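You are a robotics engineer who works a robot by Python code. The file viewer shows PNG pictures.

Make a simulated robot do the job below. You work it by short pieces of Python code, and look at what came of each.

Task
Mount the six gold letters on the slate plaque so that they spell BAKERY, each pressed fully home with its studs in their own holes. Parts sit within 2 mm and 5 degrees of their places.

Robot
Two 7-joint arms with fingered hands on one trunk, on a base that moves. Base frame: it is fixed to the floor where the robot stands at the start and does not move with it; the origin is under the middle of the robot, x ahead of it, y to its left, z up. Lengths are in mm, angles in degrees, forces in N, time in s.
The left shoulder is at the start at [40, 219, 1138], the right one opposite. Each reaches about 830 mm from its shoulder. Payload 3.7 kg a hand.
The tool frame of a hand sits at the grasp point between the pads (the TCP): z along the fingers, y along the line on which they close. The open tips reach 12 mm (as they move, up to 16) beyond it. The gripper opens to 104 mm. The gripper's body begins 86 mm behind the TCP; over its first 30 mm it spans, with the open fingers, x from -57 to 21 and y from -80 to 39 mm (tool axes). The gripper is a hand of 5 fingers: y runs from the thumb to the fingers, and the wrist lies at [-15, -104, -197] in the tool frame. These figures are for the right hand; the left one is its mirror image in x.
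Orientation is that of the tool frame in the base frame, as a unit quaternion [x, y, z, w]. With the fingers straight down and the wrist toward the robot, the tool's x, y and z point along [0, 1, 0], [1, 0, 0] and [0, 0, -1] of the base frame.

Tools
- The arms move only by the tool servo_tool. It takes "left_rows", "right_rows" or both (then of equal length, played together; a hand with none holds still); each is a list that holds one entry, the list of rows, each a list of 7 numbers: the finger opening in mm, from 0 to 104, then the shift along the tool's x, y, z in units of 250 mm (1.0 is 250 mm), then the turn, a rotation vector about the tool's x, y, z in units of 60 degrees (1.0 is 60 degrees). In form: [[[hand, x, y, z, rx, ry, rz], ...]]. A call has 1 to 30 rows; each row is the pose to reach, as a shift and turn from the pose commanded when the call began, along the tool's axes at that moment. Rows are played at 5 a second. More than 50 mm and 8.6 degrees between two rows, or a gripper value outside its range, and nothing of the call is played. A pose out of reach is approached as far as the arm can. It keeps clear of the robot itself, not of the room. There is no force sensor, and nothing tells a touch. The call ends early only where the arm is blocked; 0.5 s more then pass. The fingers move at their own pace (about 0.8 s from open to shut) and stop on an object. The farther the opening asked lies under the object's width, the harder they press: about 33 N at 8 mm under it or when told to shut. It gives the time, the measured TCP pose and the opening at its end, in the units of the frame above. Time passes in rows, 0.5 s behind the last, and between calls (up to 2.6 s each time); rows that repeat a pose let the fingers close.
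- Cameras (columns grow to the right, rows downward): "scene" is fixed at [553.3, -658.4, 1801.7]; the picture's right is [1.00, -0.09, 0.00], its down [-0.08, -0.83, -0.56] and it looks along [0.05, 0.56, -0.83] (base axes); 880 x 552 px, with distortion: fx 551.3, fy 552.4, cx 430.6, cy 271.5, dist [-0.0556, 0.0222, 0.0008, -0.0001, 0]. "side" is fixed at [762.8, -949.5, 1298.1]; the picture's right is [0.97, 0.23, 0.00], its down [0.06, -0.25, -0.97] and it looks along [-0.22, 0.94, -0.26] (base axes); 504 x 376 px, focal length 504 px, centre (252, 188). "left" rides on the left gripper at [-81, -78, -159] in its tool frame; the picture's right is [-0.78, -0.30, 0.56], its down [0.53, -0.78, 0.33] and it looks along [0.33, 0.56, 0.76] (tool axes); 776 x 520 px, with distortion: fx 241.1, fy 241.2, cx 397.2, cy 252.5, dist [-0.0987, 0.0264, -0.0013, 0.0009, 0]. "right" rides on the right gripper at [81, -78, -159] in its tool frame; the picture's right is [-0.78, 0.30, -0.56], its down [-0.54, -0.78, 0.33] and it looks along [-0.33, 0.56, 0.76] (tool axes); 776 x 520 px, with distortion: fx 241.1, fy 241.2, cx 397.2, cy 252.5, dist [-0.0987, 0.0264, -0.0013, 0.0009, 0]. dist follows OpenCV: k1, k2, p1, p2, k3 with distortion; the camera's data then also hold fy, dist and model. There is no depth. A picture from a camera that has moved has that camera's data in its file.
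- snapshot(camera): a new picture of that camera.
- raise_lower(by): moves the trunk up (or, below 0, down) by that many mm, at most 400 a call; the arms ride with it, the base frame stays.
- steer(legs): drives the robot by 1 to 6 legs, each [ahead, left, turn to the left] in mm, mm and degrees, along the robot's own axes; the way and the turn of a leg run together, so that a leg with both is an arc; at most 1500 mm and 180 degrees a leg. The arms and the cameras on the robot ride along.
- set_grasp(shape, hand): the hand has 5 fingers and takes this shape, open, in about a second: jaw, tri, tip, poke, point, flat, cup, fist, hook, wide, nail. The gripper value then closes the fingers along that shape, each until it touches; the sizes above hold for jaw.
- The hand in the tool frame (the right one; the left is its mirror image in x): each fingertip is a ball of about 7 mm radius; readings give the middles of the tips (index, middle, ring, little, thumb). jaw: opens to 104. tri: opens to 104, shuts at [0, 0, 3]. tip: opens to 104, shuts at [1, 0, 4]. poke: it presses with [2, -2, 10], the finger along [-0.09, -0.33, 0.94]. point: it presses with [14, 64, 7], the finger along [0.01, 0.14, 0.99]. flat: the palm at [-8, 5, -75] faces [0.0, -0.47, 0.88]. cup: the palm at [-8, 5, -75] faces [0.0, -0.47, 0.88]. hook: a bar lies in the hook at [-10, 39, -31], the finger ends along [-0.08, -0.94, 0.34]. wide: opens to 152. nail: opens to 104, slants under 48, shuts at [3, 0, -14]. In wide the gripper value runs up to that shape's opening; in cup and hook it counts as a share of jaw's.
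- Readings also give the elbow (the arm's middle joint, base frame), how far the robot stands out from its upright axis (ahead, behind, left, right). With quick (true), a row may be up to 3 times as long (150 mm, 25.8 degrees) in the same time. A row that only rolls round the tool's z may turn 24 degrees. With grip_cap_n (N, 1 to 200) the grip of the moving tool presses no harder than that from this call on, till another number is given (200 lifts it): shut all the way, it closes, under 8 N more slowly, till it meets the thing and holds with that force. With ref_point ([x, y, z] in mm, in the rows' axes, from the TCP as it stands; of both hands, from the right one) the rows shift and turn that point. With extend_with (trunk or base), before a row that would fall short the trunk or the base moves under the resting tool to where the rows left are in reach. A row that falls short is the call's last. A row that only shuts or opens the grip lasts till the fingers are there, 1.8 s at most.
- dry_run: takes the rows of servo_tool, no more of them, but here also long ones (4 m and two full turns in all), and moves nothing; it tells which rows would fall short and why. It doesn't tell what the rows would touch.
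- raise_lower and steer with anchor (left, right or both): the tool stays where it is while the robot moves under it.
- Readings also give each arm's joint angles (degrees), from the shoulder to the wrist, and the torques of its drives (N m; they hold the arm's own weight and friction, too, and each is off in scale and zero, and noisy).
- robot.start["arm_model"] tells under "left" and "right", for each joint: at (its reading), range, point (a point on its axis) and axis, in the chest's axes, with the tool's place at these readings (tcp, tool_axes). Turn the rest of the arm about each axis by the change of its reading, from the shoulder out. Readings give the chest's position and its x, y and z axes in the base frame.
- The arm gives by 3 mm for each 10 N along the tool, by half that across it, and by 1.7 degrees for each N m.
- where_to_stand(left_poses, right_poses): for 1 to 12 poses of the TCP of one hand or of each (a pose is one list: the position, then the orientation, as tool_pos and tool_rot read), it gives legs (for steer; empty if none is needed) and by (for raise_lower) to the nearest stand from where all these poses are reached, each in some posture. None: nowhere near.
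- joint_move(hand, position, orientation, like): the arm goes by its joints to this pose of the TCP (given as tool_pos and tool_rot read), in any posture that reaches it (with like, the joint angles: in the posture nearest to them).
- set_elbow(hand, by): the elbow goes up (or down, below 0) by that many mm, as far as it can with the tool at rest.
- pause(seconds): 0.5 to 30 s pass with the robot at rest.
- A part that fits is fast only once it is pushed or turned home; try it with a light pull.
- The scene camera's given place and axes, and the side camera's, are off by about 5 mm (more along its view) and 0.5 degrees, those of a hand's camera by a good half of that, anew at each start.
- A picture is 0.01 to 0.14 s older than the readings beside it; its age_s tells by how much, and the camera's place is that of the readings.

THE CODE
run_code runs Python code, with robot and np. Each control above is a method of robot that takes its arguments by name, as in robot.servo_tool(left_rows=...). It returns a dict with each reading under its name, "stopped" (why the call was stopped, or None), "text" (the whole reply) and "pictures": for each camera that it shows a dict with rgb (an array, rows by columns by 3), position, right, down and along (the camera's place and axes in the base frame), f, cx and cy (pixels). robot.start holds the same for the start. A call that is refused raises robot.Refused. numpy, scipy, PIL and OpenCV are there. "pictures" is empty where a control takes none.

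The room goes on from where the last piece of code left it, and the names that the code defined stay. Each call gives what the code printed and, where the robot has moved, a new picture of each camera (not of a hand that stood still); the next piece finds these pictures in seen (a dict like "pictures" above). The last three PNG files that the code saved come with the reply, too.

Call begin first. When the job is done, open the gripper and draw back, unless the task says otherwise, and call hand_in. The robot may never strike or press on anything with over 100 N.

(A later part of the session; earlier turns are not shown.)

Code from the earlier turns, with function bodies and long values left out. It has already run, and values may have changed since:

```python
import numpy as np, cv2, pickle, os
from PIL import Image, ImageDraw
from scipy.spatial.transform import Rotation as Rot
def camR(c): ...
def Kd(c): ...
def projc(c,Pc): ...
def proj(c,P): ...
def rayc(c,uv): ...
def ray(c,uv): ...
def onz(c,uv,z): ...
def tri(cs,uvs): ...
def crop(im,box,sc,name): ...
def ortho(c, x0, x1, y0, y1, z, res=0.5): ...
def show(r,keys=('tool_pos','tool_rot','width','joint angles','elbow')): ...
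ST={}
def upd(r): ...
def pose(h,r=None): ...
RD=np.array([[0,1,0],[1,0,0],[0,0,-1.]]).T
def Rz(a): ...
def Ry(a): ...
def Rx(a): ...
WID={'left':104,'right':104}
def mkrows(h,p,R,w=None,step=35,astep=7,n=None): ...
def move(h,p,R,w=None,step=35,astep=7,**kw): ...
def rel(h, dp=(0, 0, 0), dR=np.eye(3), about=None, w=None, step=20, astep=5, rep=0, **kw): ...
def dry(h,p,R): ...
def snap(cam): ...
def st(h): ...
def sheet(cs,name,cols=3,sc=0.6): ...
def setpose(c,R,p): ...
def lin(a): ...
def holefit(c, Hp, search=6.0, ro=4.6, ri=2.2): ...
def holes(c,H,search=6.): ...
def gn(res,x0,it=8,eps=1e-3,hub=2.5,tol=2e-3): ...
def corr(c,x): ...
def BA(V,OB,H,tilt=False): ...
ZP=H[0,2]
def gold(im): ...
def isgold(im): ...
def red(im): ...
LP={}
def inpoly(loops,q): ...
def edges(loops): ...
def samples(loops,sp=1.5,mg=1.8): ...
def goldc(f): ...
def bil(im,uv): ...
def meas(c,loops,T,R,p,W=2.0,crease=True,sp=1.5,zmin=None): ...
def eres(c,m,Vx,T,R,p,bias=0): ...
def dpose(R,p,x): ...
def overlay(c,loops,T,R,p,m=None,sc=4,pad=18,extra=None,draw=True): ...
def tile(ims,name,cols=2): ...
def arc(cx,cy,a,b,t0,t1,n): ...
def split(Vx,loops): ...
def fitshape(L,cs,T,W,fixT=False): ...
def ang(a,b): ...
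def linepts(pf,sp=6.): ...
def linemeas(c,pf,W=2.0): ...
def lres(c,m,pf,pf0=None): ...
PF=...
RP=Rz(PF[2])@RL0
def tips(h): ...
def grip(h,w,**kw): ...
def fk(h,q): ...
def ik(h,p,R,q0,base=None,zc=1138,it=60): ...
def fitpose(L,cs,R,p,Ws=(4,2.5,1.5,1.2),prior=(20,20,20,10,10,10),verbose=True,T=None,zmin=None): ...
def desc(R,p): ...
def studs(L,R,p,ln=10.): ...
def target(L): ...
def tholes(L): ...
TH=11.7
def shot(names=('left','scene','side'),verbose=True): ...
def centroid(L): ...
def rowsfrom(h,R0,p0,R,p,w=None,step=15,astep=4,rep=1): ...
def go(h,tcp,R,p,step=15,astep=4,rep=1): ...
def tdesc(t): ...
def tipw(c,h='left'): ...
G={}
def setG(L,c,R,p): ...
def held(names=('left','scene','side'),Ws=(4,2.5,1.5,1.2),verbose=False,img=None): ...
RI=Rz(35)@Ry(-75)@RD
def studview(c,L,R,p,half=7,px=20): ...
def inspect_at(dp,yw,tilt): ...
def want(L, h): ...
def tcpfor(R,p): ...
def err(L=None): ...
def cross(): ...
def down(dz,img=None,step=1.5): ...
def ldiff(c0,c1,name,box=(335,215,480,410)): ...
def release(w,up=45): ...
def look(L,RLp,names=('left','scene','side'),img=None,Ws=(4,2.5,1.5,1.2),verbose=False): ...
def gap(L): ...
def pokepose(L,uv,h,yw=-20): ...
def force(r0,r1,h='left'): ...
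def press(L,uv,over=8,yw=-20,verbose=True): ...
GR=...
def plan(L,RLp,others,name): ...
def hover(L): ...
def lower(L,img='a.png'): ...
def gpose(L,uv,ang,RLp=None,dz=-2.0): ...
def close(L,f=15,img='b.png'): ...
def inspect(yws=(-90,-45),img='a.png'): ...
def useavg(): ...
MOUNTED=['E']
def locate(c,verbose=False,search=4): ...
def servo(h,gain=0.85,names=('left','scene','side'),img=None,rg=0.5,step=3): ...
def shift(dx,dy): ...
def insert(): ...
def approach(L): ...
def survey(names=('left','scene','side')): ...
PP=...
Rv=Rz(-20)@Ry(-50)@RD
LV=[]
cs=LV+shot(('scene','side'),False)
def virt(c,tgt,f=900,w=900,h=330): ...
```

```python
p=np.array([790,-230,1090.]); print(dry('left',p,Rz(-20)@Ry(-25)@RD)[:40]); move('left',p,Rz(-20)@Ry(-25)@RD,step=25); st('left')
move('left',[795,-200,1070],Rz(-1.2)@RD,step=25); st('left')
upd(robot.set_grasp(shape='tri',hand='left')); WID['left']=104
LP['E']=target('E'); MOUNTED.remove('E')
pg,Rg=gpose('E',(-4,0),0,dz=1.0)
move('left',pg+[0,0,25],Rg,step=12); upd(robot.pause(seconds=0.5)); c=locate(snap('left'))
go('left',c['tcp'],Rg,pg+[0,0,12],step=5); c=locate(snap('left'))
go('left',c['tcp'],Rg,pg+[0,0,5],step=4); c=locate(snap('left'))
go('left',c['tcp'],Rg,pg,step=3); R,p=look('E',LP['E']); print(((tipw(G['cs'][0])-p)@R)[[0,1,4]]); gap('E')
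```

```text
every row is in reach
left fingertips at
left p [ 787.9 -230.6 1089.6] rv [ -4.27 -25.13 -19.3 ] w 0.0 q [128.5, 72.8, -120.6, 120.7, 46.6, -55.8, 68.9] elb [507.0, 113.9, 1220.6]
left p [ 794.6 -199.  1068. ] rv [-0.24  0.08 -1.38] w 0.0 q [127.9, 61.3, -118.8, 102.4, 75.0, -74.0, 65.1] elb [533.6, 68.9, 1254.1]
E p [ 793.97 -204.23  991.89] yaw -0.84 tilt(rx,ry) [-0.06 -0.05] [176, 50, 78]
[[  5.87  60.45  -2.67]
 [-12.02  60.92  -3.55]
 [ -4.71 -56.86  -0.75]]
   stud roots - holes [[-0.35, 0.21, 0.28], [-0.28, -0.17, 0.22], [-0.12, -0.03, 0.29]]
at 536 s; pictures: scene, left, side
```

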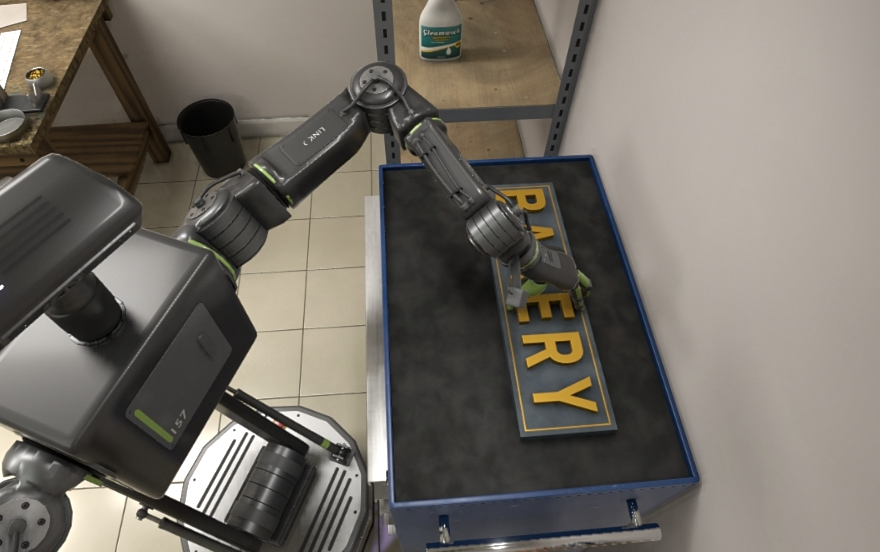

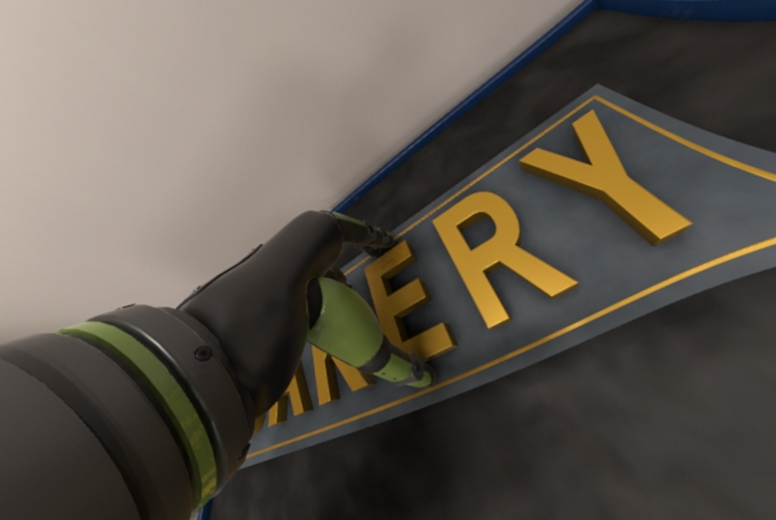

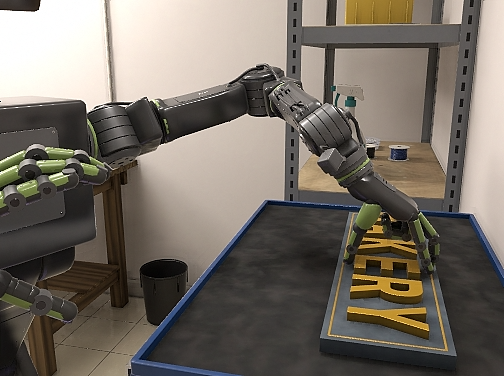

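```python
R0,p0=G['tcp']; go('left',G['tcp'],R0,p0+[-0.5,0,-1],step=1)
r=grip('left',0,grip_cap_n=7); r=grip('left',0,grip_cap_n=8); print(r['left_width'])
R,p=look('E',LP['E']); gap('E'); setG('E',G['cs'][0],R,p); R0,p0=G['tcp']; r0=ST['r']
r=go('left',G['tcp'],R0,p0+[0,0,3],step=1,rep=2); look('E',LP['E']); gap('E'); print('hand rose',G['tcp'][1]-p0,force(r0,r))
```

```text
91.6
E p [ 793.98 -204.2   991.72] yaw -0.77 tilt(rx,ry) [0.27 0.19] [179, 57, 83]
   stud roots - holes [[-0.42, 0.36, 0.08], [-0.34, -0.11, 0.33], [-0.15, 0.07, 0.04]]
E p [ 794.03 -204.15  991.68] yaw -0.72 tilt(rx,ry) [0.27 0.35] [169, 56, 87]
   stud roots - holes [[-0.42, 0.44, -0.06], [-0.34, -0.09, 0.37], [-0.12, 0.12, -0.01]]
hand rose [-0.07  0.26  0.66] [-1.35  0.69  5.23]
at 542 s; pictures: scene, left, side
```

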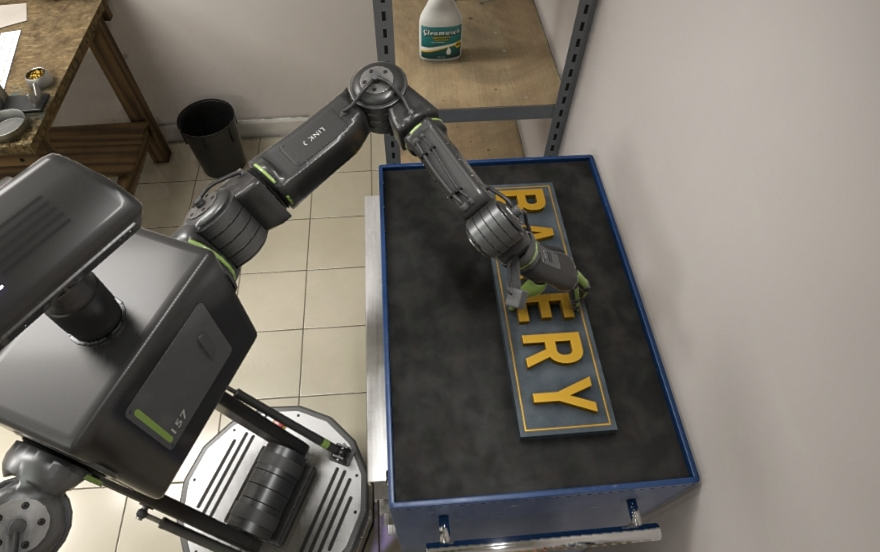

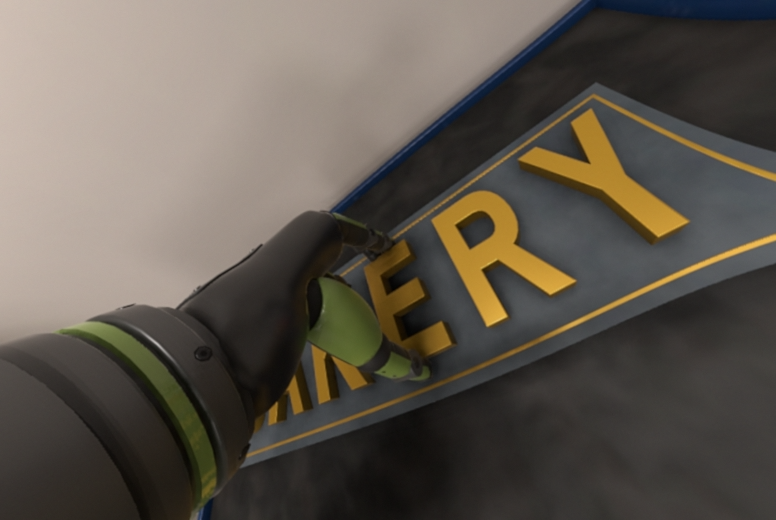

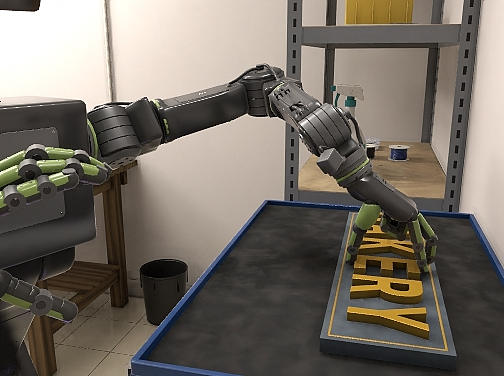

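```python
R0,p0=G['tcp']; go('left',G['tcp'],R0,p0+[0,0,-3],step=1.5); release(104,up=40); MOUNTED.append('E')
GR.update({'B':((-1.5,3),-90,54,64),'A':((0,-7),-88,41,52),'K':((-11,6.5),-90,37,50),'R':((-1.6,16),-90,54,66),'Y':((0.3,-15),-90,15,30)})
def pulltest(L):
    uv,an,w,op=GR[L]; LP[L]=target(L); MOUNTED.remove(L); pg,Rg=gpose(L,uv,an,dz=0.5)
    t=dry('left',pg+[0,0,35],Rg); assert t.startswith('every'),t
    move('left',pg+[0,0,35],Rg,w=op,step=25); upd(robot.pause(seconds=0.8))
    for h in (18,11,5,0):
        c=locate(snap('left')); go('left',c['tcp'],Rg,pg+[0,0,h],step=5)
    r=grip('left',0,grip_cap_n=7); r=grip('left',0,grip_cap_n=8)
    R,p=look(L,LP[L],Ws=(2.5,1.5,1.2)); print('  tips',np.round(((tipw(G['cs'][0])-p)@R)[[0,1,4]],1).tolist(),r['left_width'],'elbow',r['left_elbow']); R0,p0=G['tcp']; r0=ST['r']
    r=go('left',G['tcp'],R0,p0+[0,0,3],step=1,rep=2); R1,p1=look(L,LP[L],Ws=(3,1.5,1.2)); print('  ==>',L,'letter rose %.2f'%(p1[2]-p[2]),'hand rose',G['tcp'][1]-p0,'F',force(r0,r))
    R0,p0=G['tcp']; go('left',G['tcp'],R0,p0+[0,0,-3],step=1.5); release(op,up=36); MOUNTED.append(L)
pulltest('R'); pulltest('Y')
```

```text
width 103.7
R p [ 792.3  -284.48  991.96] yaw -1.38 tilt(rx,ry) [ 0.11 -0.33] [203, 41, 98]
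  tips [[28.1, 7.2, -3.8], [28.6, 24.4, -4.1], [-35.0, 16.1, -2.9]] 47.4 elbow [587.5, 2.8, 1191.1]
R p [ 792.57 -284.12  995.23] yaw -0.95 tilt(rx,ry) [-0.16 -0.68] [203, 43, 99]
  ==> R letter rose 3.27 hand rose [0.55 0.44 3.35] F [ 0.3  -1.57 -0.23]
width 67.7
Y p [ 790.53 -364.37  991.81] yaw -1.19 tilt(rx,ry) [ 0.65 -0.09] [79, 21, 77]
  tips [[11.6, -24.8, -3.8], [12.2, -7.1, -4.8], [-13.5, -15.7, -2.5]] 9.4 elbow [600.6, -37.8, 1198.1]
Y p [ 791.5  -365.58  994.12] yaw -0.89 tilt(rx,ry) [-0.46  0.22] [84, 13, 18]
  ==> Y letter rose 2.31 hand rose [ 0.46 -0.64  3.63] F [-1.16 -0.63 -0.82]
width 29.3
at 576 s; pictures: scene, left, side
```

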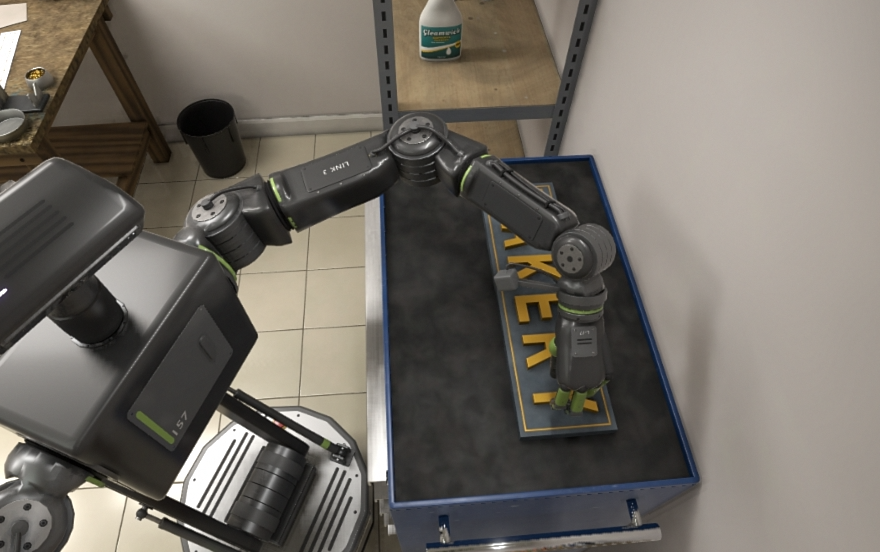

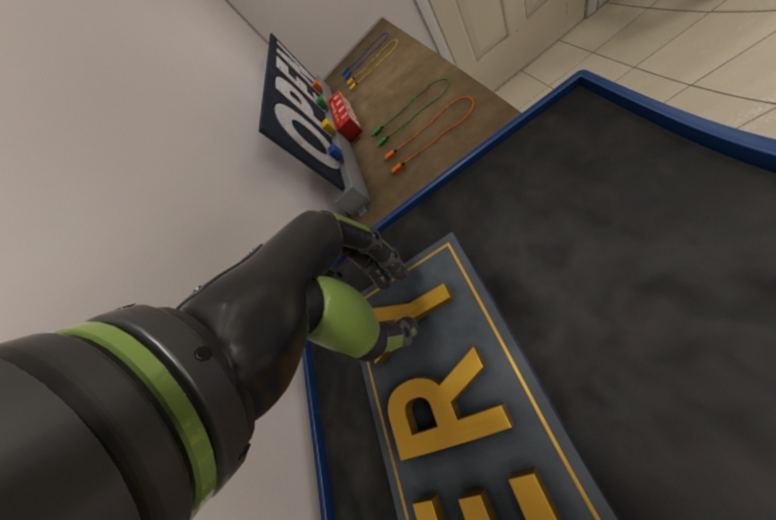

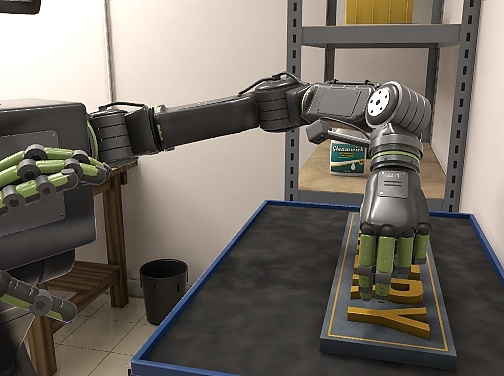

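```python
GR['E']=((-4,-0.5),0,95,104)
L='E'; uv,an,w,op=GR[L]; LP[L]=target(L); MOUNTED.remove(L); pg,Rg=gpose(L,uv,an,dz=0.0)
move('left',pg+[0,0,35],Rg,w=op,step=25); upd(robot.pause(seconds=0.8))
for h in (18,11,5,0):
    c=locate(snap('left')); go('left',c['tcp'],Rg,pg+[0,0,h],step=5)
R,p=look(L,LP[L],Ws=(2.5,1.5,1.2)); print('  tips',np.round(((tipw(G['cs'][0])-p)@R)[[0,1,4]],1).tolist()); pa=G['tcp'][1]
r=grip('left',0,grip_cap_n=7); r=grip('left',0,grip_cap_n=8)
R,p=look(L,LP[L],Ws=(2.5,1.5,1.2)); print('  tips',np.round(((tipw(G['cs'][0])-p)@R)[[0,1,4]],1).tolist(),r['left_width'],'hand moved on closing',G['tcp'][1]-pa); R0,p0=G['tcp']; r0=ST['r']
tot=np.zeros(3)
for d in ([0,0,3],[1,0,0],[-2,0,0],[1,0,0]):
    r=rel('left',d,step=1,rep=2); tot+=d; R1,p1=look(L,LP[L],Ws=(3,1.5,1.2)); print('  ==>',tot,'letter rose %.2f'%(p1[2]-p[2]),'hand',G['tcp'][1]-p0,'F',force(r0,r))
    if p1[2]-p[2]>1.5: break
rel('left',-tot,step=1.5,rep=1); release(op,up=36); MOUNTED.append(L)
```

```text
E p [ 794.02 -204.44  991.75] yaw -0.85 tilt(rx,ry) [ 0.38 -0.2 ] [174, 55, 84]
  tips [[5.0, 57.6, -2.2], [-12.2, 58.9, -3.3], [-4.5, -59.6, -1.3]]
E p [ 793.96 -204.47  991.76] yaw -0.73 tilt(rx,ry) [0.41 0.12] [170, 52, 76]
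  tips [[4.7, 51.4, -2.8], [-14.2, 52.4, -3.6], [-4.9, -55.7, -3.5]] 90.1 hand moved on closing [-0.1   0.01 -0.3 ]
E p [ 793.96 -204.47  991.75] yaw -0.73 tilt(rx,ry) [0.41 0.1 ] [154, 54, 89]
  ==> [0. 0. 3.] letter rose -0.01 hand [ 0.1  -0.03  0.71] F [ 0.76 -0.38  5.34]
E p [ 794.54 -205.05  995.6 ] yaw -1.30 tilt(rx,ry) [ 0.41 -0.22] [189, 53, 69]
  ==> [1. 0. 3.] letter rose 3.84 hand [ 0.67 -1.22  3.91] F [ 0.72 -1.68 -0.75]
width 97.1
at 597 s; pictures: scene, left, side
```

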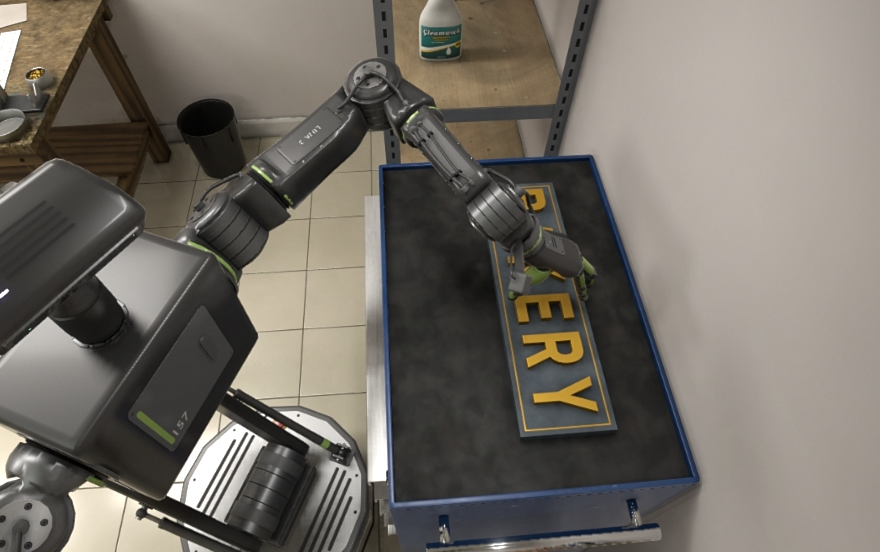

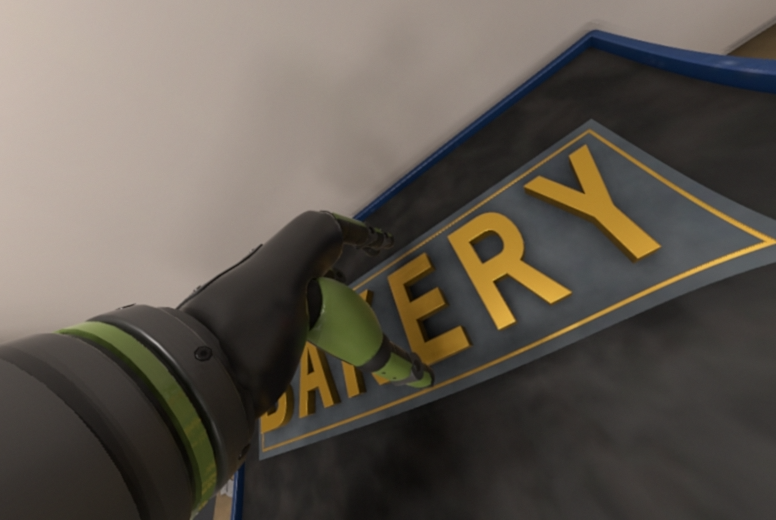

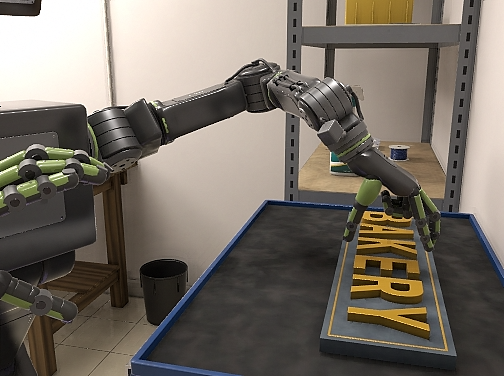

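```python
def pulltest(L,n=2,dz=0.0):
    uv,an,w,op=GR[L]; LP[L]=target(L); MOUNTED.remove(L); pg,Rg=gpose(L,uv,an,dz=dz)
    t=dry('left',pg+[0,0,35],Rg); assert t.startswith('every'),t
    move('left',pg+[0,0,35],Rg,w=op,step=25); upd(robot.pause(seconds=0.8))
    for h in (18,11,5,0):
        c=locate(snap('left')); go('left',c['tcp'],Rg,pg+[0,0,h],step=5)
    print('before closing: ',end=''); look(L,LP[L],Ws=(2.5,1.5,1.2)); pa=G['tcp'][1]
    r=grip('left',0,grip_cap_n=6); r=grip('left',0,grip_cap_n=6)
    print('closed: ',end=''); R,p=look(L,LP[L],Ws=(2.5,1.5,1.2)); print('  tips',np.round(((tipw(G['cs'][0])-p)@R)[[0,1,4]],1).tolist(),r['left_width'],'hand moved',G['tcp'][1]-pa); R0,p0=G['tcp']; r0=ST['r']
    k=0
    while k<n:
        k+=1; r=rel('left',[0,0,1],step=1,rep=2); R1,p1=look(L,LP[L],Ws=(3,1.5,1.2)); print('  ==>',L,k,'letter rose %.2f'%(p1[2]-p[2]),'hand',G['tcp'][1]-p0,'F',force(r0,r))
        if p1[2]-p[2]>1.2: break
    rel('left',[0,0,-k],step=1.5,rep=1); release(op,up=36); MOUNTED.append(L); print('after: ',end=''); look(L,target(L))
pulltest('E',3)
```

```text
before closing: E p [ 793.33 -205.15  991.77] yaw -1.35 tilt(rx,ry) [ 0.19 -0.19] [175, 48, 83]
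closed: E p [ 794.32 -205.01  991.64] yaw -1.32 tilt(rx,ry) [ 0.2  -0.02] [175, 55, 73]
  tips [[5.2, 52.9, -2.7], [-13.2, 51.4, -3.4], [-5.0, -54.7, -3.2]] 93.2 hand moved [-0.28  0.05  0.23]
E p [ 794.5  -204.29  991.71] yaw -1.26 tilt(rx,ry) [ 0.38 -0.21] [172, 56, 67]
  ==> E 1 letter rose 0.07 hand [0.21 0.72 0.61] F [-1.22  0.82  2.05]
E p [ 794.61 -204.42  992.71] yaw -1.32 tilt(rx,ry) [ 0.27 -0.48] [171, 54, 62]
  ==> E 2 letter rose 1.07 hand [0.53 0.4  1.94] F [-0.95  0.25  2.69]
E p [ 794.58 -204.14  994.06] yaw -1.24 tilt(rx,ry) [-0.18 -0.48] [182, 55, 53]
  ==> E 3 letter rose 2.41 hand [0.48 0.74 3.27] F [-1.01  0.94  2.21]
width 102.5
after: E p [ 793.44 -204.28  991.77] yaw -1.57 tilt(rx,ry) [ 0.21 -0.2 ] [197, 61, 106]
at 620 s; pictures: scene, left, side
```

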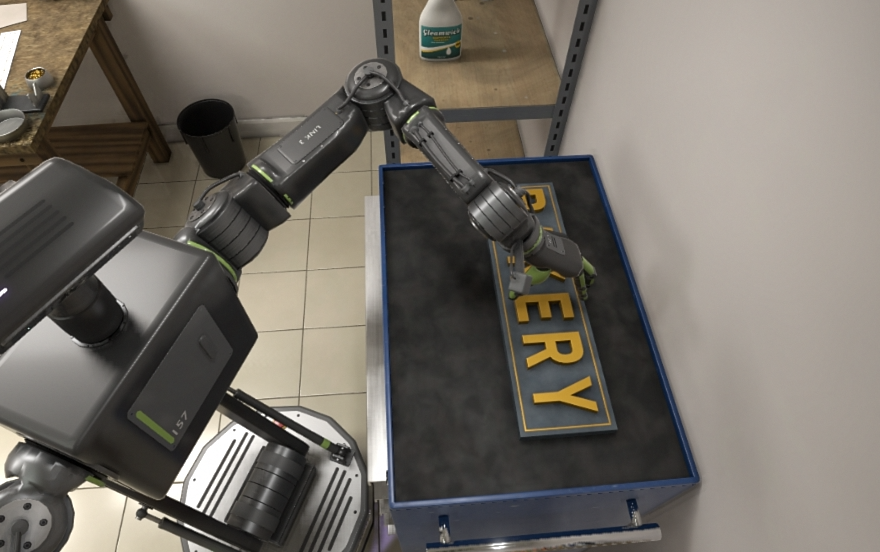

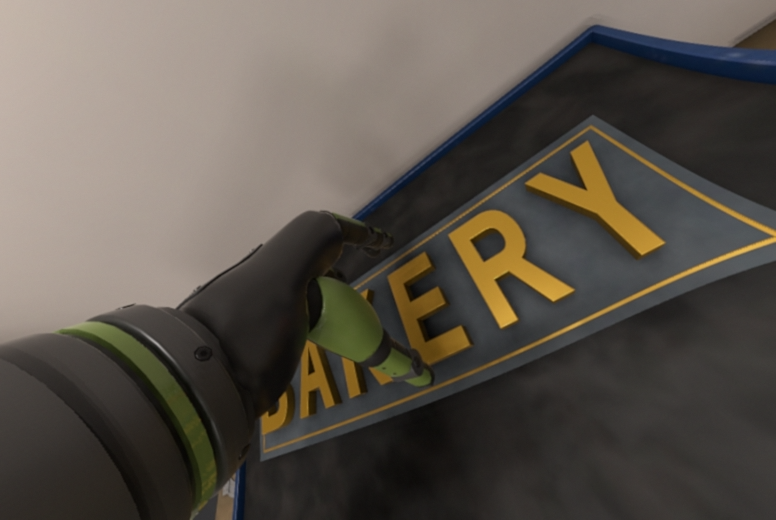

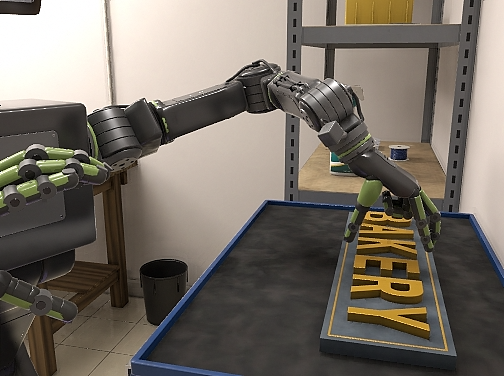

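```python
PC={'B':(-3,1.6),'A':(0,-15),'K':(-8,4),'E':(-8,0.5),'R':(-7,-3.7),'Y':(0,-1)}
def pressall(Ls,over=13,studs_=True):
    p0,R0=pose('left'); move('left',[p0[0],p0[1],1045],R0)
    upd(robot.set_grasp(shape='poke',hand='left'))
    for L in Ls:
        Rt,pt=pokepose(L,PC[L],25,-40); move('left',pt,Rt,step=25)
        for uv in ((PP[L] if studs_ else [])+[PC[L]]): press(L,uv,over=over,yw=-40)
    rel('left',[0,0,30]); upd(robot.set_grasp(shape='tri',hand='left')); WID['left']=104
pressall('ERY')
pulltest('R',2)
```

```text
E (-18, 37) asked dz -15.5 got -2.3 tcp over contact 0.2 ball [-15.87  36.52   7.54] F [ -7.05   2.17 -18.71] [-3.0, -2.7, 2.4]
E (-18, -37) asked dz -16.2 got -2.9 tcp over contact 0.2 ball [-17.53 -37.8    8.11] F [ -2.04  -2.9  -20.95] [-2.4, -2.2, 1.9]
E (12, 0) asked dz -16.3 got -3.0 tcp over contact 0.3 ball [11.2  -2.23  8.11] F [ -2.35  -3.93 -19.71] [-3.1, -1.9, 2.0]
E (-8, 0.5) asked dz -16.4 got -3.2 tcp over contact 0.2 ball [-7.56 -0.24  8.35] F [ -3.17  -1.46 -18.12] [-3.0, -1.5, 1.6]
R (-21, 30) asked dz -15.8 got -2.0 tcp over contact 0.8 ball [-19.73  29.51   8.27] F [ -3.35  -0.49 -19.02] [-2.4, -0.8, 2.3]
R (-21.5, -38) asked dz -15.4 got -2.0 tcp over contact 0.4 ball [-21.06 -38.67   7.63] F [ -3.9   -1.78 -22.6 ] [-3.0, -1.9, 2.5]
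R (17.5, 13) asked dz -15.7 got -2.4 tcp over contact 0.3 ball [18.93 12.63  8.01] F [ -2.53  -0.26 -19.27] [-2.6, -1.7, 2.1]
R (-7, -3.7) asked dz -15.7 got -2.5 tcp over contact 0.2 ball [-6.77 -4.42  8.14] F [ -3.3   -1.75 -18.48] [-2.7, -2.1, 1.8]
Y (-18, 40) asked dz -15.6 got -2.5 tcp over contact 0.1 ball [-17.82  39.31   7.97] F [ -2.22  -2.03 -18.43] [-2.5, -1.8, 1.9]
Y (0, -38) asked dz -15.9 got -2.6 tcp over contact 0.3 ball [  1.38 -38.17   8.48] F [ -4.27  -1.05 -17.86] [-2.7, -1.2, 1.6]
Y (18, 40) asked dz -14.8 got -1.9 tcp over contact -0.1 ball [18.98 38.71  7.77] F [ -3.25   1.84 -17.5 ] [-2.2, -2.4, 1.9]
Y (0, -1) asked dz -14.6 got -1.7 tcp over contact -0.1 ball [-0.12 -4.04  7.95] F [ -3.13  -2.31 -18.48] [-3.9, -3.7, 1.7]
before closing: R p [ 792.3  -284.51  991.96] yaw -1.11 tilt(rx,ry) [ 0.12 -0.27] [222, 45, 86]
closed: R p [ 792.28 -284.52  991.96] yaw -1.02 tilt(rx,ry) [ 0.17 -0.25] [228, 44, 99]
  tips [[27.5, 7.6, -3.9], [29.5, 24.3, -4.1], [-34.3, 16.7, -3.2]] 47.8 hand moved [-0.   -0.38 -0.1 ]
R p [ 792.28 -284.46  991.97] yaw -1.02 tilt(rx,ry) [ 0.13 -0.33] [210, 42, 92]
  ==> R 1 letter rose 0.01 hand [0.02 0.36 0.64] F [0.16 2.86 4.14]
R p [ 792.26 -284.47  991.97] yaw -1.02 tilt(rx,ry) [ 0.21 -0.3 ] [205, 41, 85]
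  ==> R 2 letter rose 0.01 hand [0.14 0.31 0.85] F [0.83 0.65 4.09]
width 66.6
after: R p [ 792.28 -284.36  991.86] yaw -1.08 tilt(rx,ry) [ 0.18 -0.36] [219, 56, 128]
at 728 s; pictures: scene, left, side
```

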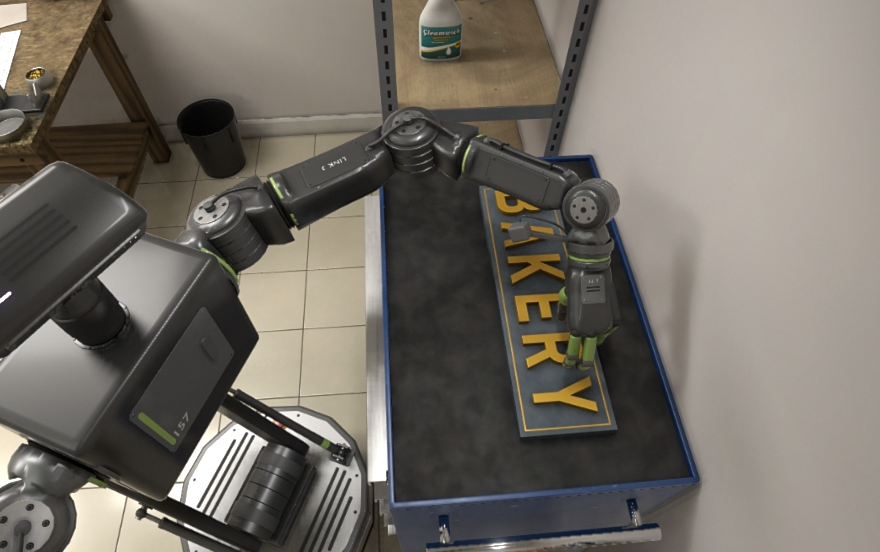

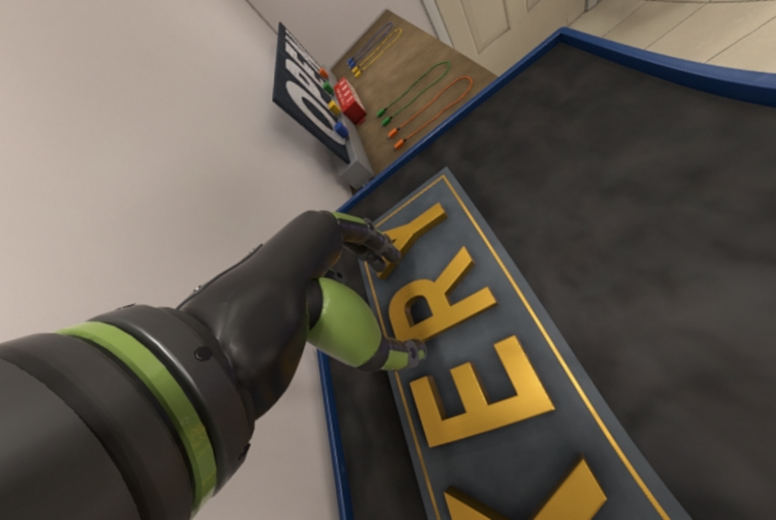

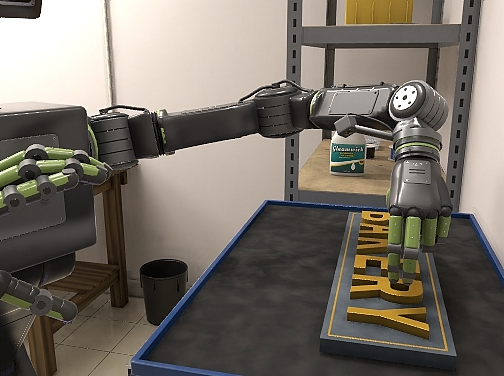

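```python
pulltest('Y',2); pulltest('E',2); pulltest('K',2)
```

```text
before closing: Y p [ 790.67 -364.42  991.9 ] yaw -0.98 tilt(rx,ry) [ 0.83 -0.12] [88, 17, 77]
closed: Y p [ 790.69 -364.38  991.79] yaw -0.80 tilt(rx,ry) [ 0.9  -0.16] [86, 23, 83]
  tips [[12.3, -24.0, -3.1], [12.2, -6.4, -3.6], [-14.6, -15.9, -2.3]] 9.7 hand moved [-0.59  0.18  0.38]
Y p [ 790.68 -364.34  991.82] yaw -0.81 tilt(rx,ry) [ 0.98 -0.12] [79, 18, 80]
  ==> Y 1 letter rose 0.02 hand [-0.05 -0.22 -0.05] F [-0.46 -0.04  2.22]
Y p [ 790.65 -364.35  991.82] yaw -0.80 tilt(rx,ry) [ 0.9  -0.16] [82, 20, 85]
  ==> Y 2 letter rose 0.03 hand [ 0.02 -0.17  0.09] F [-0.93  2.25  4.91]
width 28.5
after: Y p [ 790.67 -364.45  991.81] yaw -1.08 tilt(rx,ry) [ 1.14 -0.28] [88, 25, 106]
before closing: E p [ 794.02 -204.2   991.77] yaw -1.62 tilt(rx,ry) [ 0.25 -0.19] [186, 55, 92]
closed: E p [ 793.96 -204.24  991.79] yaw -1.46 tilt(rx,ry) [0.25 0.05] [186, 50, 78]
  tips [[4.7, 51.4, -4.3], [-12.8, 51.9, -4.6], [-3.4, -54.4, -3.3]] 91.4 hand moved [-0.23 -0.09  0.35]
E p [ 793.97 -204.26  991.81] yaw -1.49 tilt(rx,ry) [0.13 0.04] [190, 52, 67]
  ==> E 1 letter rose 0.02 hand [-0.05 -0.08  0.27] F [-0.   -0.64  1.61]
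E p [ 793.95 -204.23  991.8 ] yaw -1.47 tilt(rx,ry) [0.16 0.07] [164, 48, 71]
  ==> E 2 letter rose 0.01 hand [ 0.11 -0.21  1.21] F [-1.17 -0.03  4.52]
width 96.4
after: E p [ 794.06 -204.22  991.83] yaw -1.57 tilt(rx,ry) [ 0.27 -0.17] [189, 71, 110]
before closing: K p [ 795.42 -124.76  991.88] yaw -1.47 tilt(rx,ry) [ 0.4  -0.33] [178, 74, 71]
closed: K p [ 795.42 -124.73  991.81] yaw -1.41 tilt(rx,ry) [ 0.45 -0.22] [155, 79, 69]
  tips [[10.5, -1.7, -4.9], [12.0, 15.7, -3.5], [-36.5, 6.8, -3.7]] 33.1 hand moved [ 0.14  0.18 -0.15]
K p [ 795.47 -124.76  991.78] yaw -1.45 tilt(rx,ry) [ 0.54 -0.25] [157, 81, 70]
  ==> K 1 letter rose -0.03 hand [-0.42 -0.22  0.59] F [-0.73 -0.89  2.78]
K p [ 795.42 -124.75  991.83] yaw -1.45 tilt(rx,ry) [ 0.25 -0.29] [159, 78, 69]
  ==> K 2 letter rose 0.02 hand [-0.4  -0.25  0.69] F [-0.61 -1.58  2.37]
width 49.5
after: K p [ 795.51 -124.75  991.92] yaw -1.47 tilt(rx,ry) [ 0.25 -0.36] [198, 81, 84]
at 787 s; pictures: scene, left, side
```

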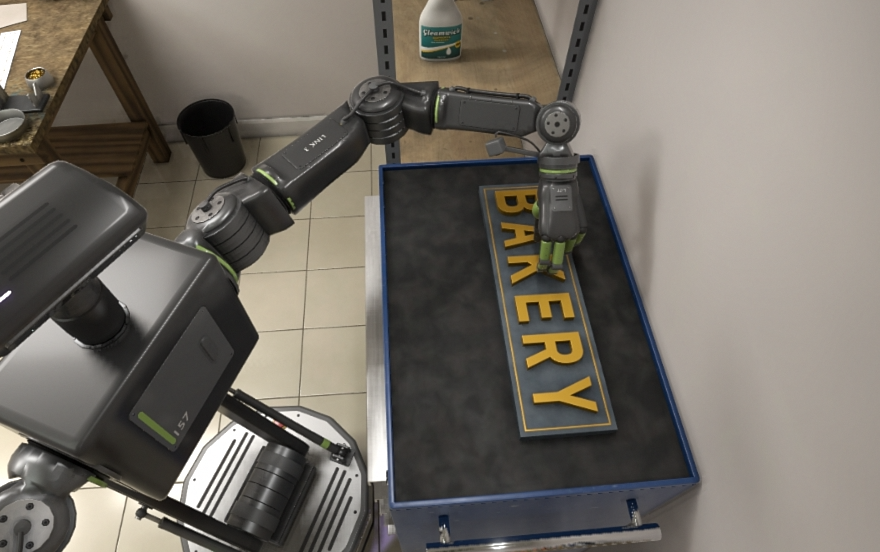

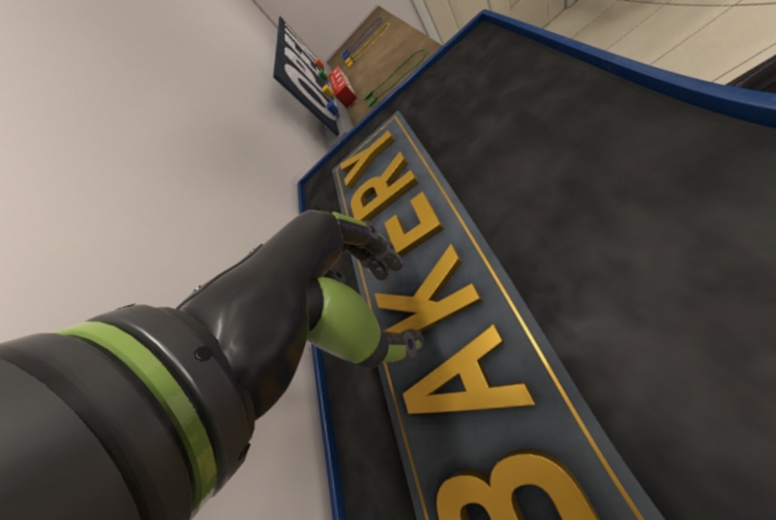

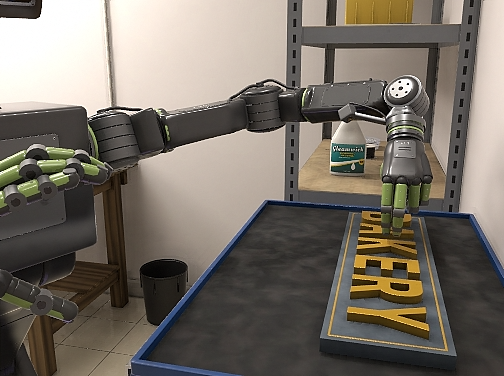

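```python
pulltest('A',2); st('left')
pg,Rg=gpose('B',*GR['B'][:2],RLp=target('B')); t=dry('left',pg+[0,0,36],Rg); print(t[:200])
if t.startswith('every'): pulltest('B',2)
st('left')
```

```text
before closing: A p [797.4  -44.2  991.83] yaw -1.26 tilt(rx,ry) [-0.   -0.48] [134, 46, 54]
closed: A p [797.41 -44.23 991.87] yaw -1.27 tilt(rx,ry) [ 0.1  -0.49] [137, 46, 52]
  tips [[25.5, -12.0, -3.1], [21.9, 3.9, -3.9], [-26.7, -7.3, -3.6]] 33.7 hand moved [ 0.27 -0.08  0.3 ]
A p [797.41 -44.23 991.8 ] yaw -1.27 tilt(rx,ry) [ 0.11 -0.45] [136, 46, 49]
  ==> A 1 letter rose -0.07 hand [-0.23  0.11  0.  ] F [-1.21  0.96  1.04]
A p [797.39 -44.22 991.76] yaw -1.28 tilt(rx,ry) [ 0.1  -0.39] [128, 43, 42]
  ==> A 2 letter rose -0.11 hand [-0.33  0.4   0.09] F [-1.77  1.32  2.71]
width 52.0
after: A p [797.33 -44.18 991.96] yaw -1.34 tilt(rx,ry) [ 0.17 -0.46] [126, 51, 71]
left p [ 789.1  -46.  1028.7] rv [ -0.27  -0.09 -88.97] w 52.0 q [112.7, 73.8, -106.0, 63.2, 128.8, -87.4, -73.1] elb [513.2, 110.4, 1184.5]
every row is in reach
left fingertips at the last pose, as now bent (base frame): [[793.0, 6.0, 1021.0], [810.0, 6.0, 1021.0], [827.0, 45.0, 1081.0], [838.0, 46.0, 1087.0], [803.0, 73.0, 1022.0]]
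before closing: B p [799.1   35.81 991.85] yaw -0.69 tilt(rx,ry) [-0.01 -0.75] [148, 76, 62]
closed: B p [799.1   35.79 991.98] yaw -0.69 tilt(rx,ry) [ 0.19 -0.86] [144, 74, 61]
  tips [[28.6, -5.9, -3.1], [26.2, 11.1, -4.3], [-36.1, 2.8, -3.7]] 46.3 hand moved [ 0.   -0.72  0.66]
B p [799.11  35.79 991.95] yaw -0.67 tilt(rx,ry) [ 0.02 -0.81] [135, 68, 58]
  ==> B 1 letter rose -0.04 hand [-0.27  0.18  0.3 ] F [-0.99 -0.55 -0.16]
B p [799.14  35.76 991.99] yaw -0.73 tilt(rx,ry) [ 0.16 -0.83] [133, 78, 62]
  ==> B 2 letter rose 0.01 hand [-0.29  0.26  0.42] F [-1.79  0.51  1.15]
width 65.6
after: B p [799.12  35.76 991.86] yaw -1.01 tilt(rx,ry) [-0.12 -0.58] [143, 76, 89]
left p [ 800.7   36.1 1028.5] rv [ -0.09  -0.45 -91.03] w 65.6 q [112.7, 69.8, -109.7, 41.1, 131.3, -98.9, -90.5] elb [527.5, 99.0, 1187.7]
at 814 s; pictures: scene, left, side
```

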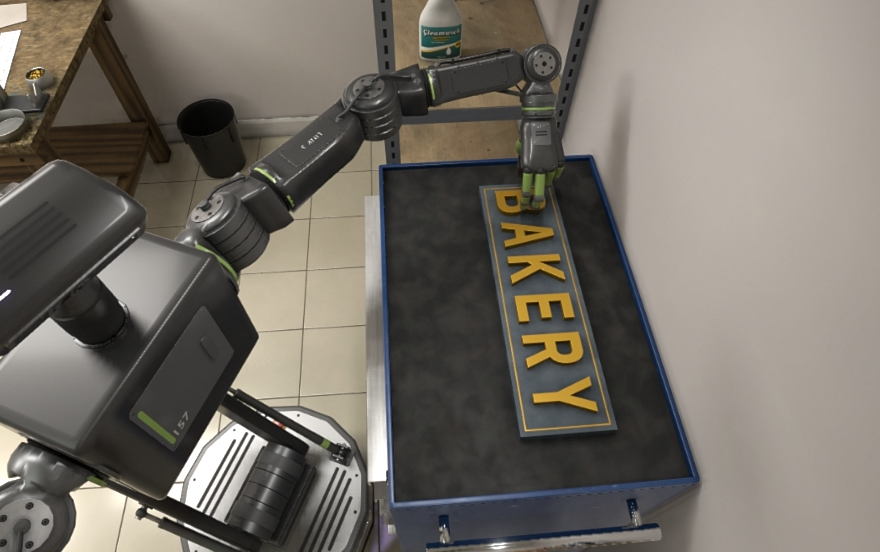

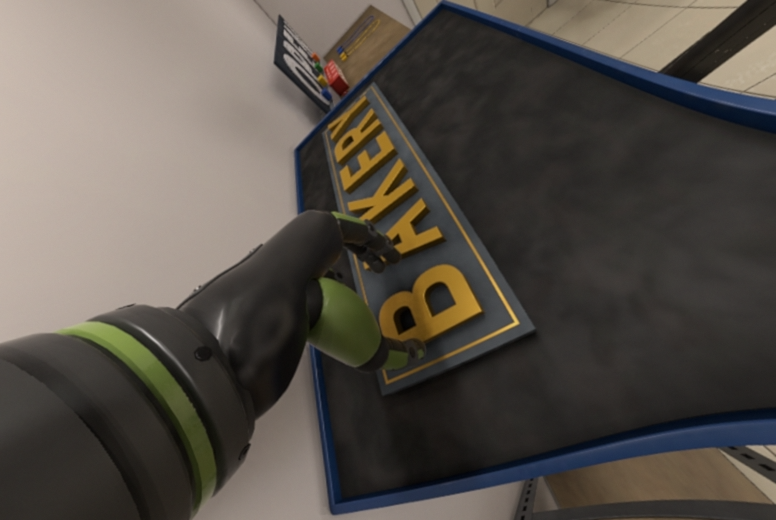

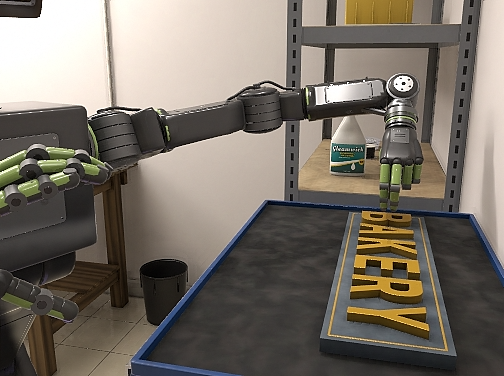

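```python
move('left',[770,20,1045],Rz(-50)@RD,step=20)
upd(robot.set_grasp(shape='poke',hand='left'))
for L in 'BAKERY':
    Rt,pt=pokepose(L,PC[L],25,-40); move('left',pt,Rt,step=25)
    for uv in ((PP[L] if L in 'BAK' else [])+[PC[L]]): press(L,uv,over=13,yw=-40)
rel('left',[0,0,60]); upd(robot.set_grasp(shape='jaw',hand='left')); WID['left']=104
move('left',[660,-120,1110],Rz(-20)@RD,w=104); upd(robot.pause(seconds=0.5)); st('left')
```

```text
B (-21, -20) asked dz -16.2 got -2.9 tcp over contact 0.3 ball [-19.9  -20.56   8.06] F [ -5.31  -3.33 -22.3 ] [-3.0, -2.0, 2.0]
B (-10, 39) asked dz -16.1 got -2.0 tcp over contact 1.1 ball [-10.11  38.44   8.04] F [ -4.91  -2.88 -20.68] [-1.4, -1.1, 2.8]
B (20.5, -13) asked dz -15.0 got -2.0 tcp over contact -0.1 ball [ 20.11 -13.37   7.85] F [ -6.18  -3.08 -20.84] [-2.6, -3.0, 1.8]
B (-3, 1.6) asked dz -14.8 got -1.2 tcp over contact 0.6 ball [-2.82  0.75  8.9 ] F [ -2.59  -4.73 -21.08] [-1.9, -0.6, 1.5]
A (-18, -30) asked dz -15.7 got -2.3 tcp over contact 0.4 ball [-16.91 -30.39   6.83] F [ -5.34  -1.06 -19.86] [-2.5, -0.4, 3.4]
A (0, 39) asked dz -15.9 got -2.5 tcp over contact 0.5 ball [ 1.05 37.58  7.03] F [ -2.57  -2.62 -21.18] [-1.8, -1.3, 3.2]
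A (13, -14) asked dz -15.8 got -2.0 tcp over contact 0.7 ball [ 13.06 -13.98   7.11] F [ -4.74  -2.41 -21.66] [-2.1, -0.9, 3.4]
A (0, -15) asked dz -16.4 got -3.3 tcp over contact 0.1 ball [  0.95 -15.34   8.65] F [ -5.86  -0.33 -20.34] [-2.7, -0.5, 1.2]
K (-20, 0) asked dz -16.6 got -3.3 tcp over contact 0.3 ball [-19.86  -0.72   7.51] F [ -1.15  -3.74 -21.62] [-2.7, -1.1, 2.5]
K (14, 40) asked dz -16.4 got -2.9 tcp over contact 0.5 ball [13.73 40.62  7.48] F [ -6.74  -2.05 -18.9 ] [-2.2, -0.6, 2.8]
K (16.5, -40) asked dz -15.9 got -2.9 tcp over contact 0.1 ball [ 16.29 -41.51   8.02] F [ -2.48  -1.64 -20.76] [-2.8, -1.8, 1.8]
K (-8, 4) asked dz -14.9 got -1.2 tcp over contact 0.7 ball [-7.49  3.72  8.08] F [ -5.4   -1.87 -20.21] [-3.2, -0.8, 2.4]
E (-8, 0.5) asked dz -16.3 got -3.4 tcp over contact -0.2 ball [-5.36 -0.25  8.87] F [ -4.66   1.22 -19.46] [-3.2, -2.1, 0.7]
R (-7, -3.7) asked dz -16.1 got -3.2 tcp over contact -0.1 ball [-6.63 -6.62  7.49] F [ -1.64  -0.68 -18.43] [-2.6, -3.5, 2.1]
Y (0, -1) asked dz -14.9 got -1.5 tcp over contact 0.3 ball [ 1.25 -1.35  8.63] F [ -3.18  -1.06 -16.81] [-3.2, -1.6, 1.5]
left p [ 660.1 -118.5 1111. ] rv [ -0.16   0.16 -20.2 ] w 98.6 q [102.5, 90.1, -69.7, 126.2, 85.4, -88.4, 40.4] elb [444.5, 168.5, 1173.1]
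at 931 s; pictures: scene, left, side
```

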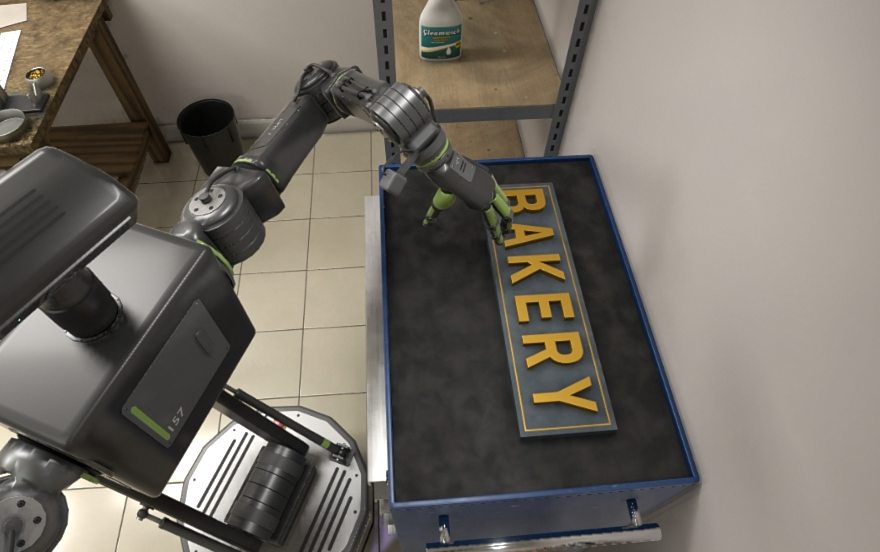

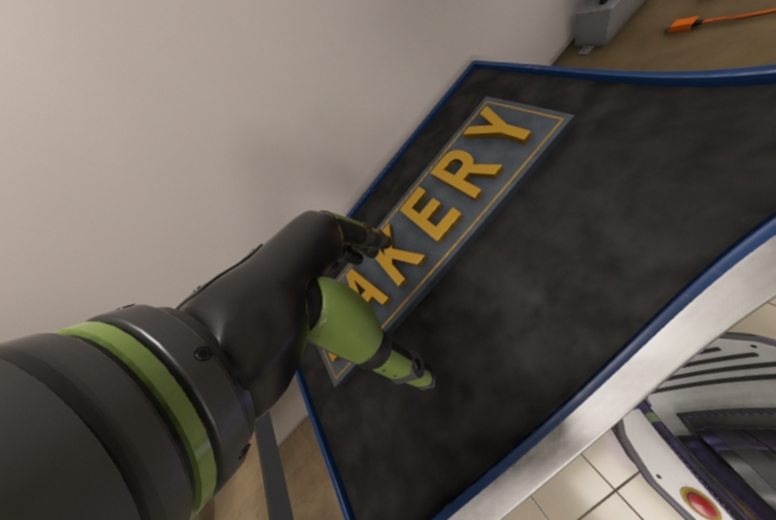

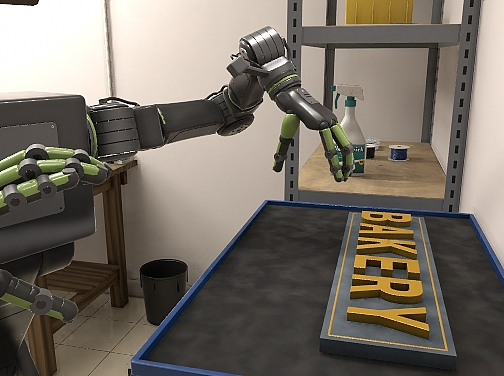

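```python
move('left',[600,20,1130],Rz(-25)@RD); shift(-120,0); upd(robot.pause(seconds=2))
cs=survey(('scene','side'))
ms=[(c,linemeas(c,PF,2)) for c in cs]
x,C,r=gn(lambda x:np.concatenate([lres(c,m,x,PF) for c,m in ms])/0.1,PF,hub=1.5); print('plaque change (x,y,deg,..)',x-PF)
Image.fromarray(ortho(cs[0],700,890,-440,110,ZP+TH,0.45)).save('a.png'); show(ST['r'])
```

```text
None [45.5, -298.0, -25.3]
B centre off [ 0.74 -0.26  0.79] turn [0.06 0.12 0.44] gap at studs [0.81 0.85 0.74] [122, 98]
A centre off [ 0.5  -0.26  0.44] turn [ 0.24  0.39 -0.16] gap at studs [0.45 0.6  0.29] [73, 65]
K centre off [ 0.43 -0.25  0.63] turn [ 0.61  0.46 -0.56] gap at studs [0.79 0.93 0.08] [143, 87]
E centre off [ 0.13 -0.04  0.32] turn [-0.19  0.56 -0.04] gap at studs [0.4  0.63 0.18] [77, 115]
R centre off [ 0.18 -0.15  0.27] turn [0.08 0.65 0.18] gap at studs [0.54 0.44 0.06] [81, 144]
Y centre off [ 0.06 -0.02  0.18] turn [0.07 1.27 0.35] gap at studs [ 0.68  0.13 -0.21] [57, 107]
plaque change (x,y,deg,..) [  9372.39 414210.64     -0.05 414316.9      91.36]
left {'tool_pos': [480.4, 19.6, 1131.2], 'tool_rot': [0.84, 0.542, 0.001, 0.0], 'width': 98.6, 'joint angles': [115.4, 112.5, -68.9, 122.0, 98.7, -96.5, 11.2], 'elbow': [216.2, 195.9, 1126.3]}
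right {'tool_pos': [420.9, -614.6, 1157.7], 'tool_rot': [0.366, 0.703, 0.54, 0.282], 'width': 98.1, 'joint angles': [52.2, 68.8, -56.1, 116.2, -143.2, -24.8, -135.4], 'elbow': [-32.2, -822.6, 1092.7]}
stopped None base [45.6, -298.0, -25.3] chest [46.7, -298.2, 1163.9] clock 937.0
at 937 s; pictures: scene, right, left, side, a.png
```

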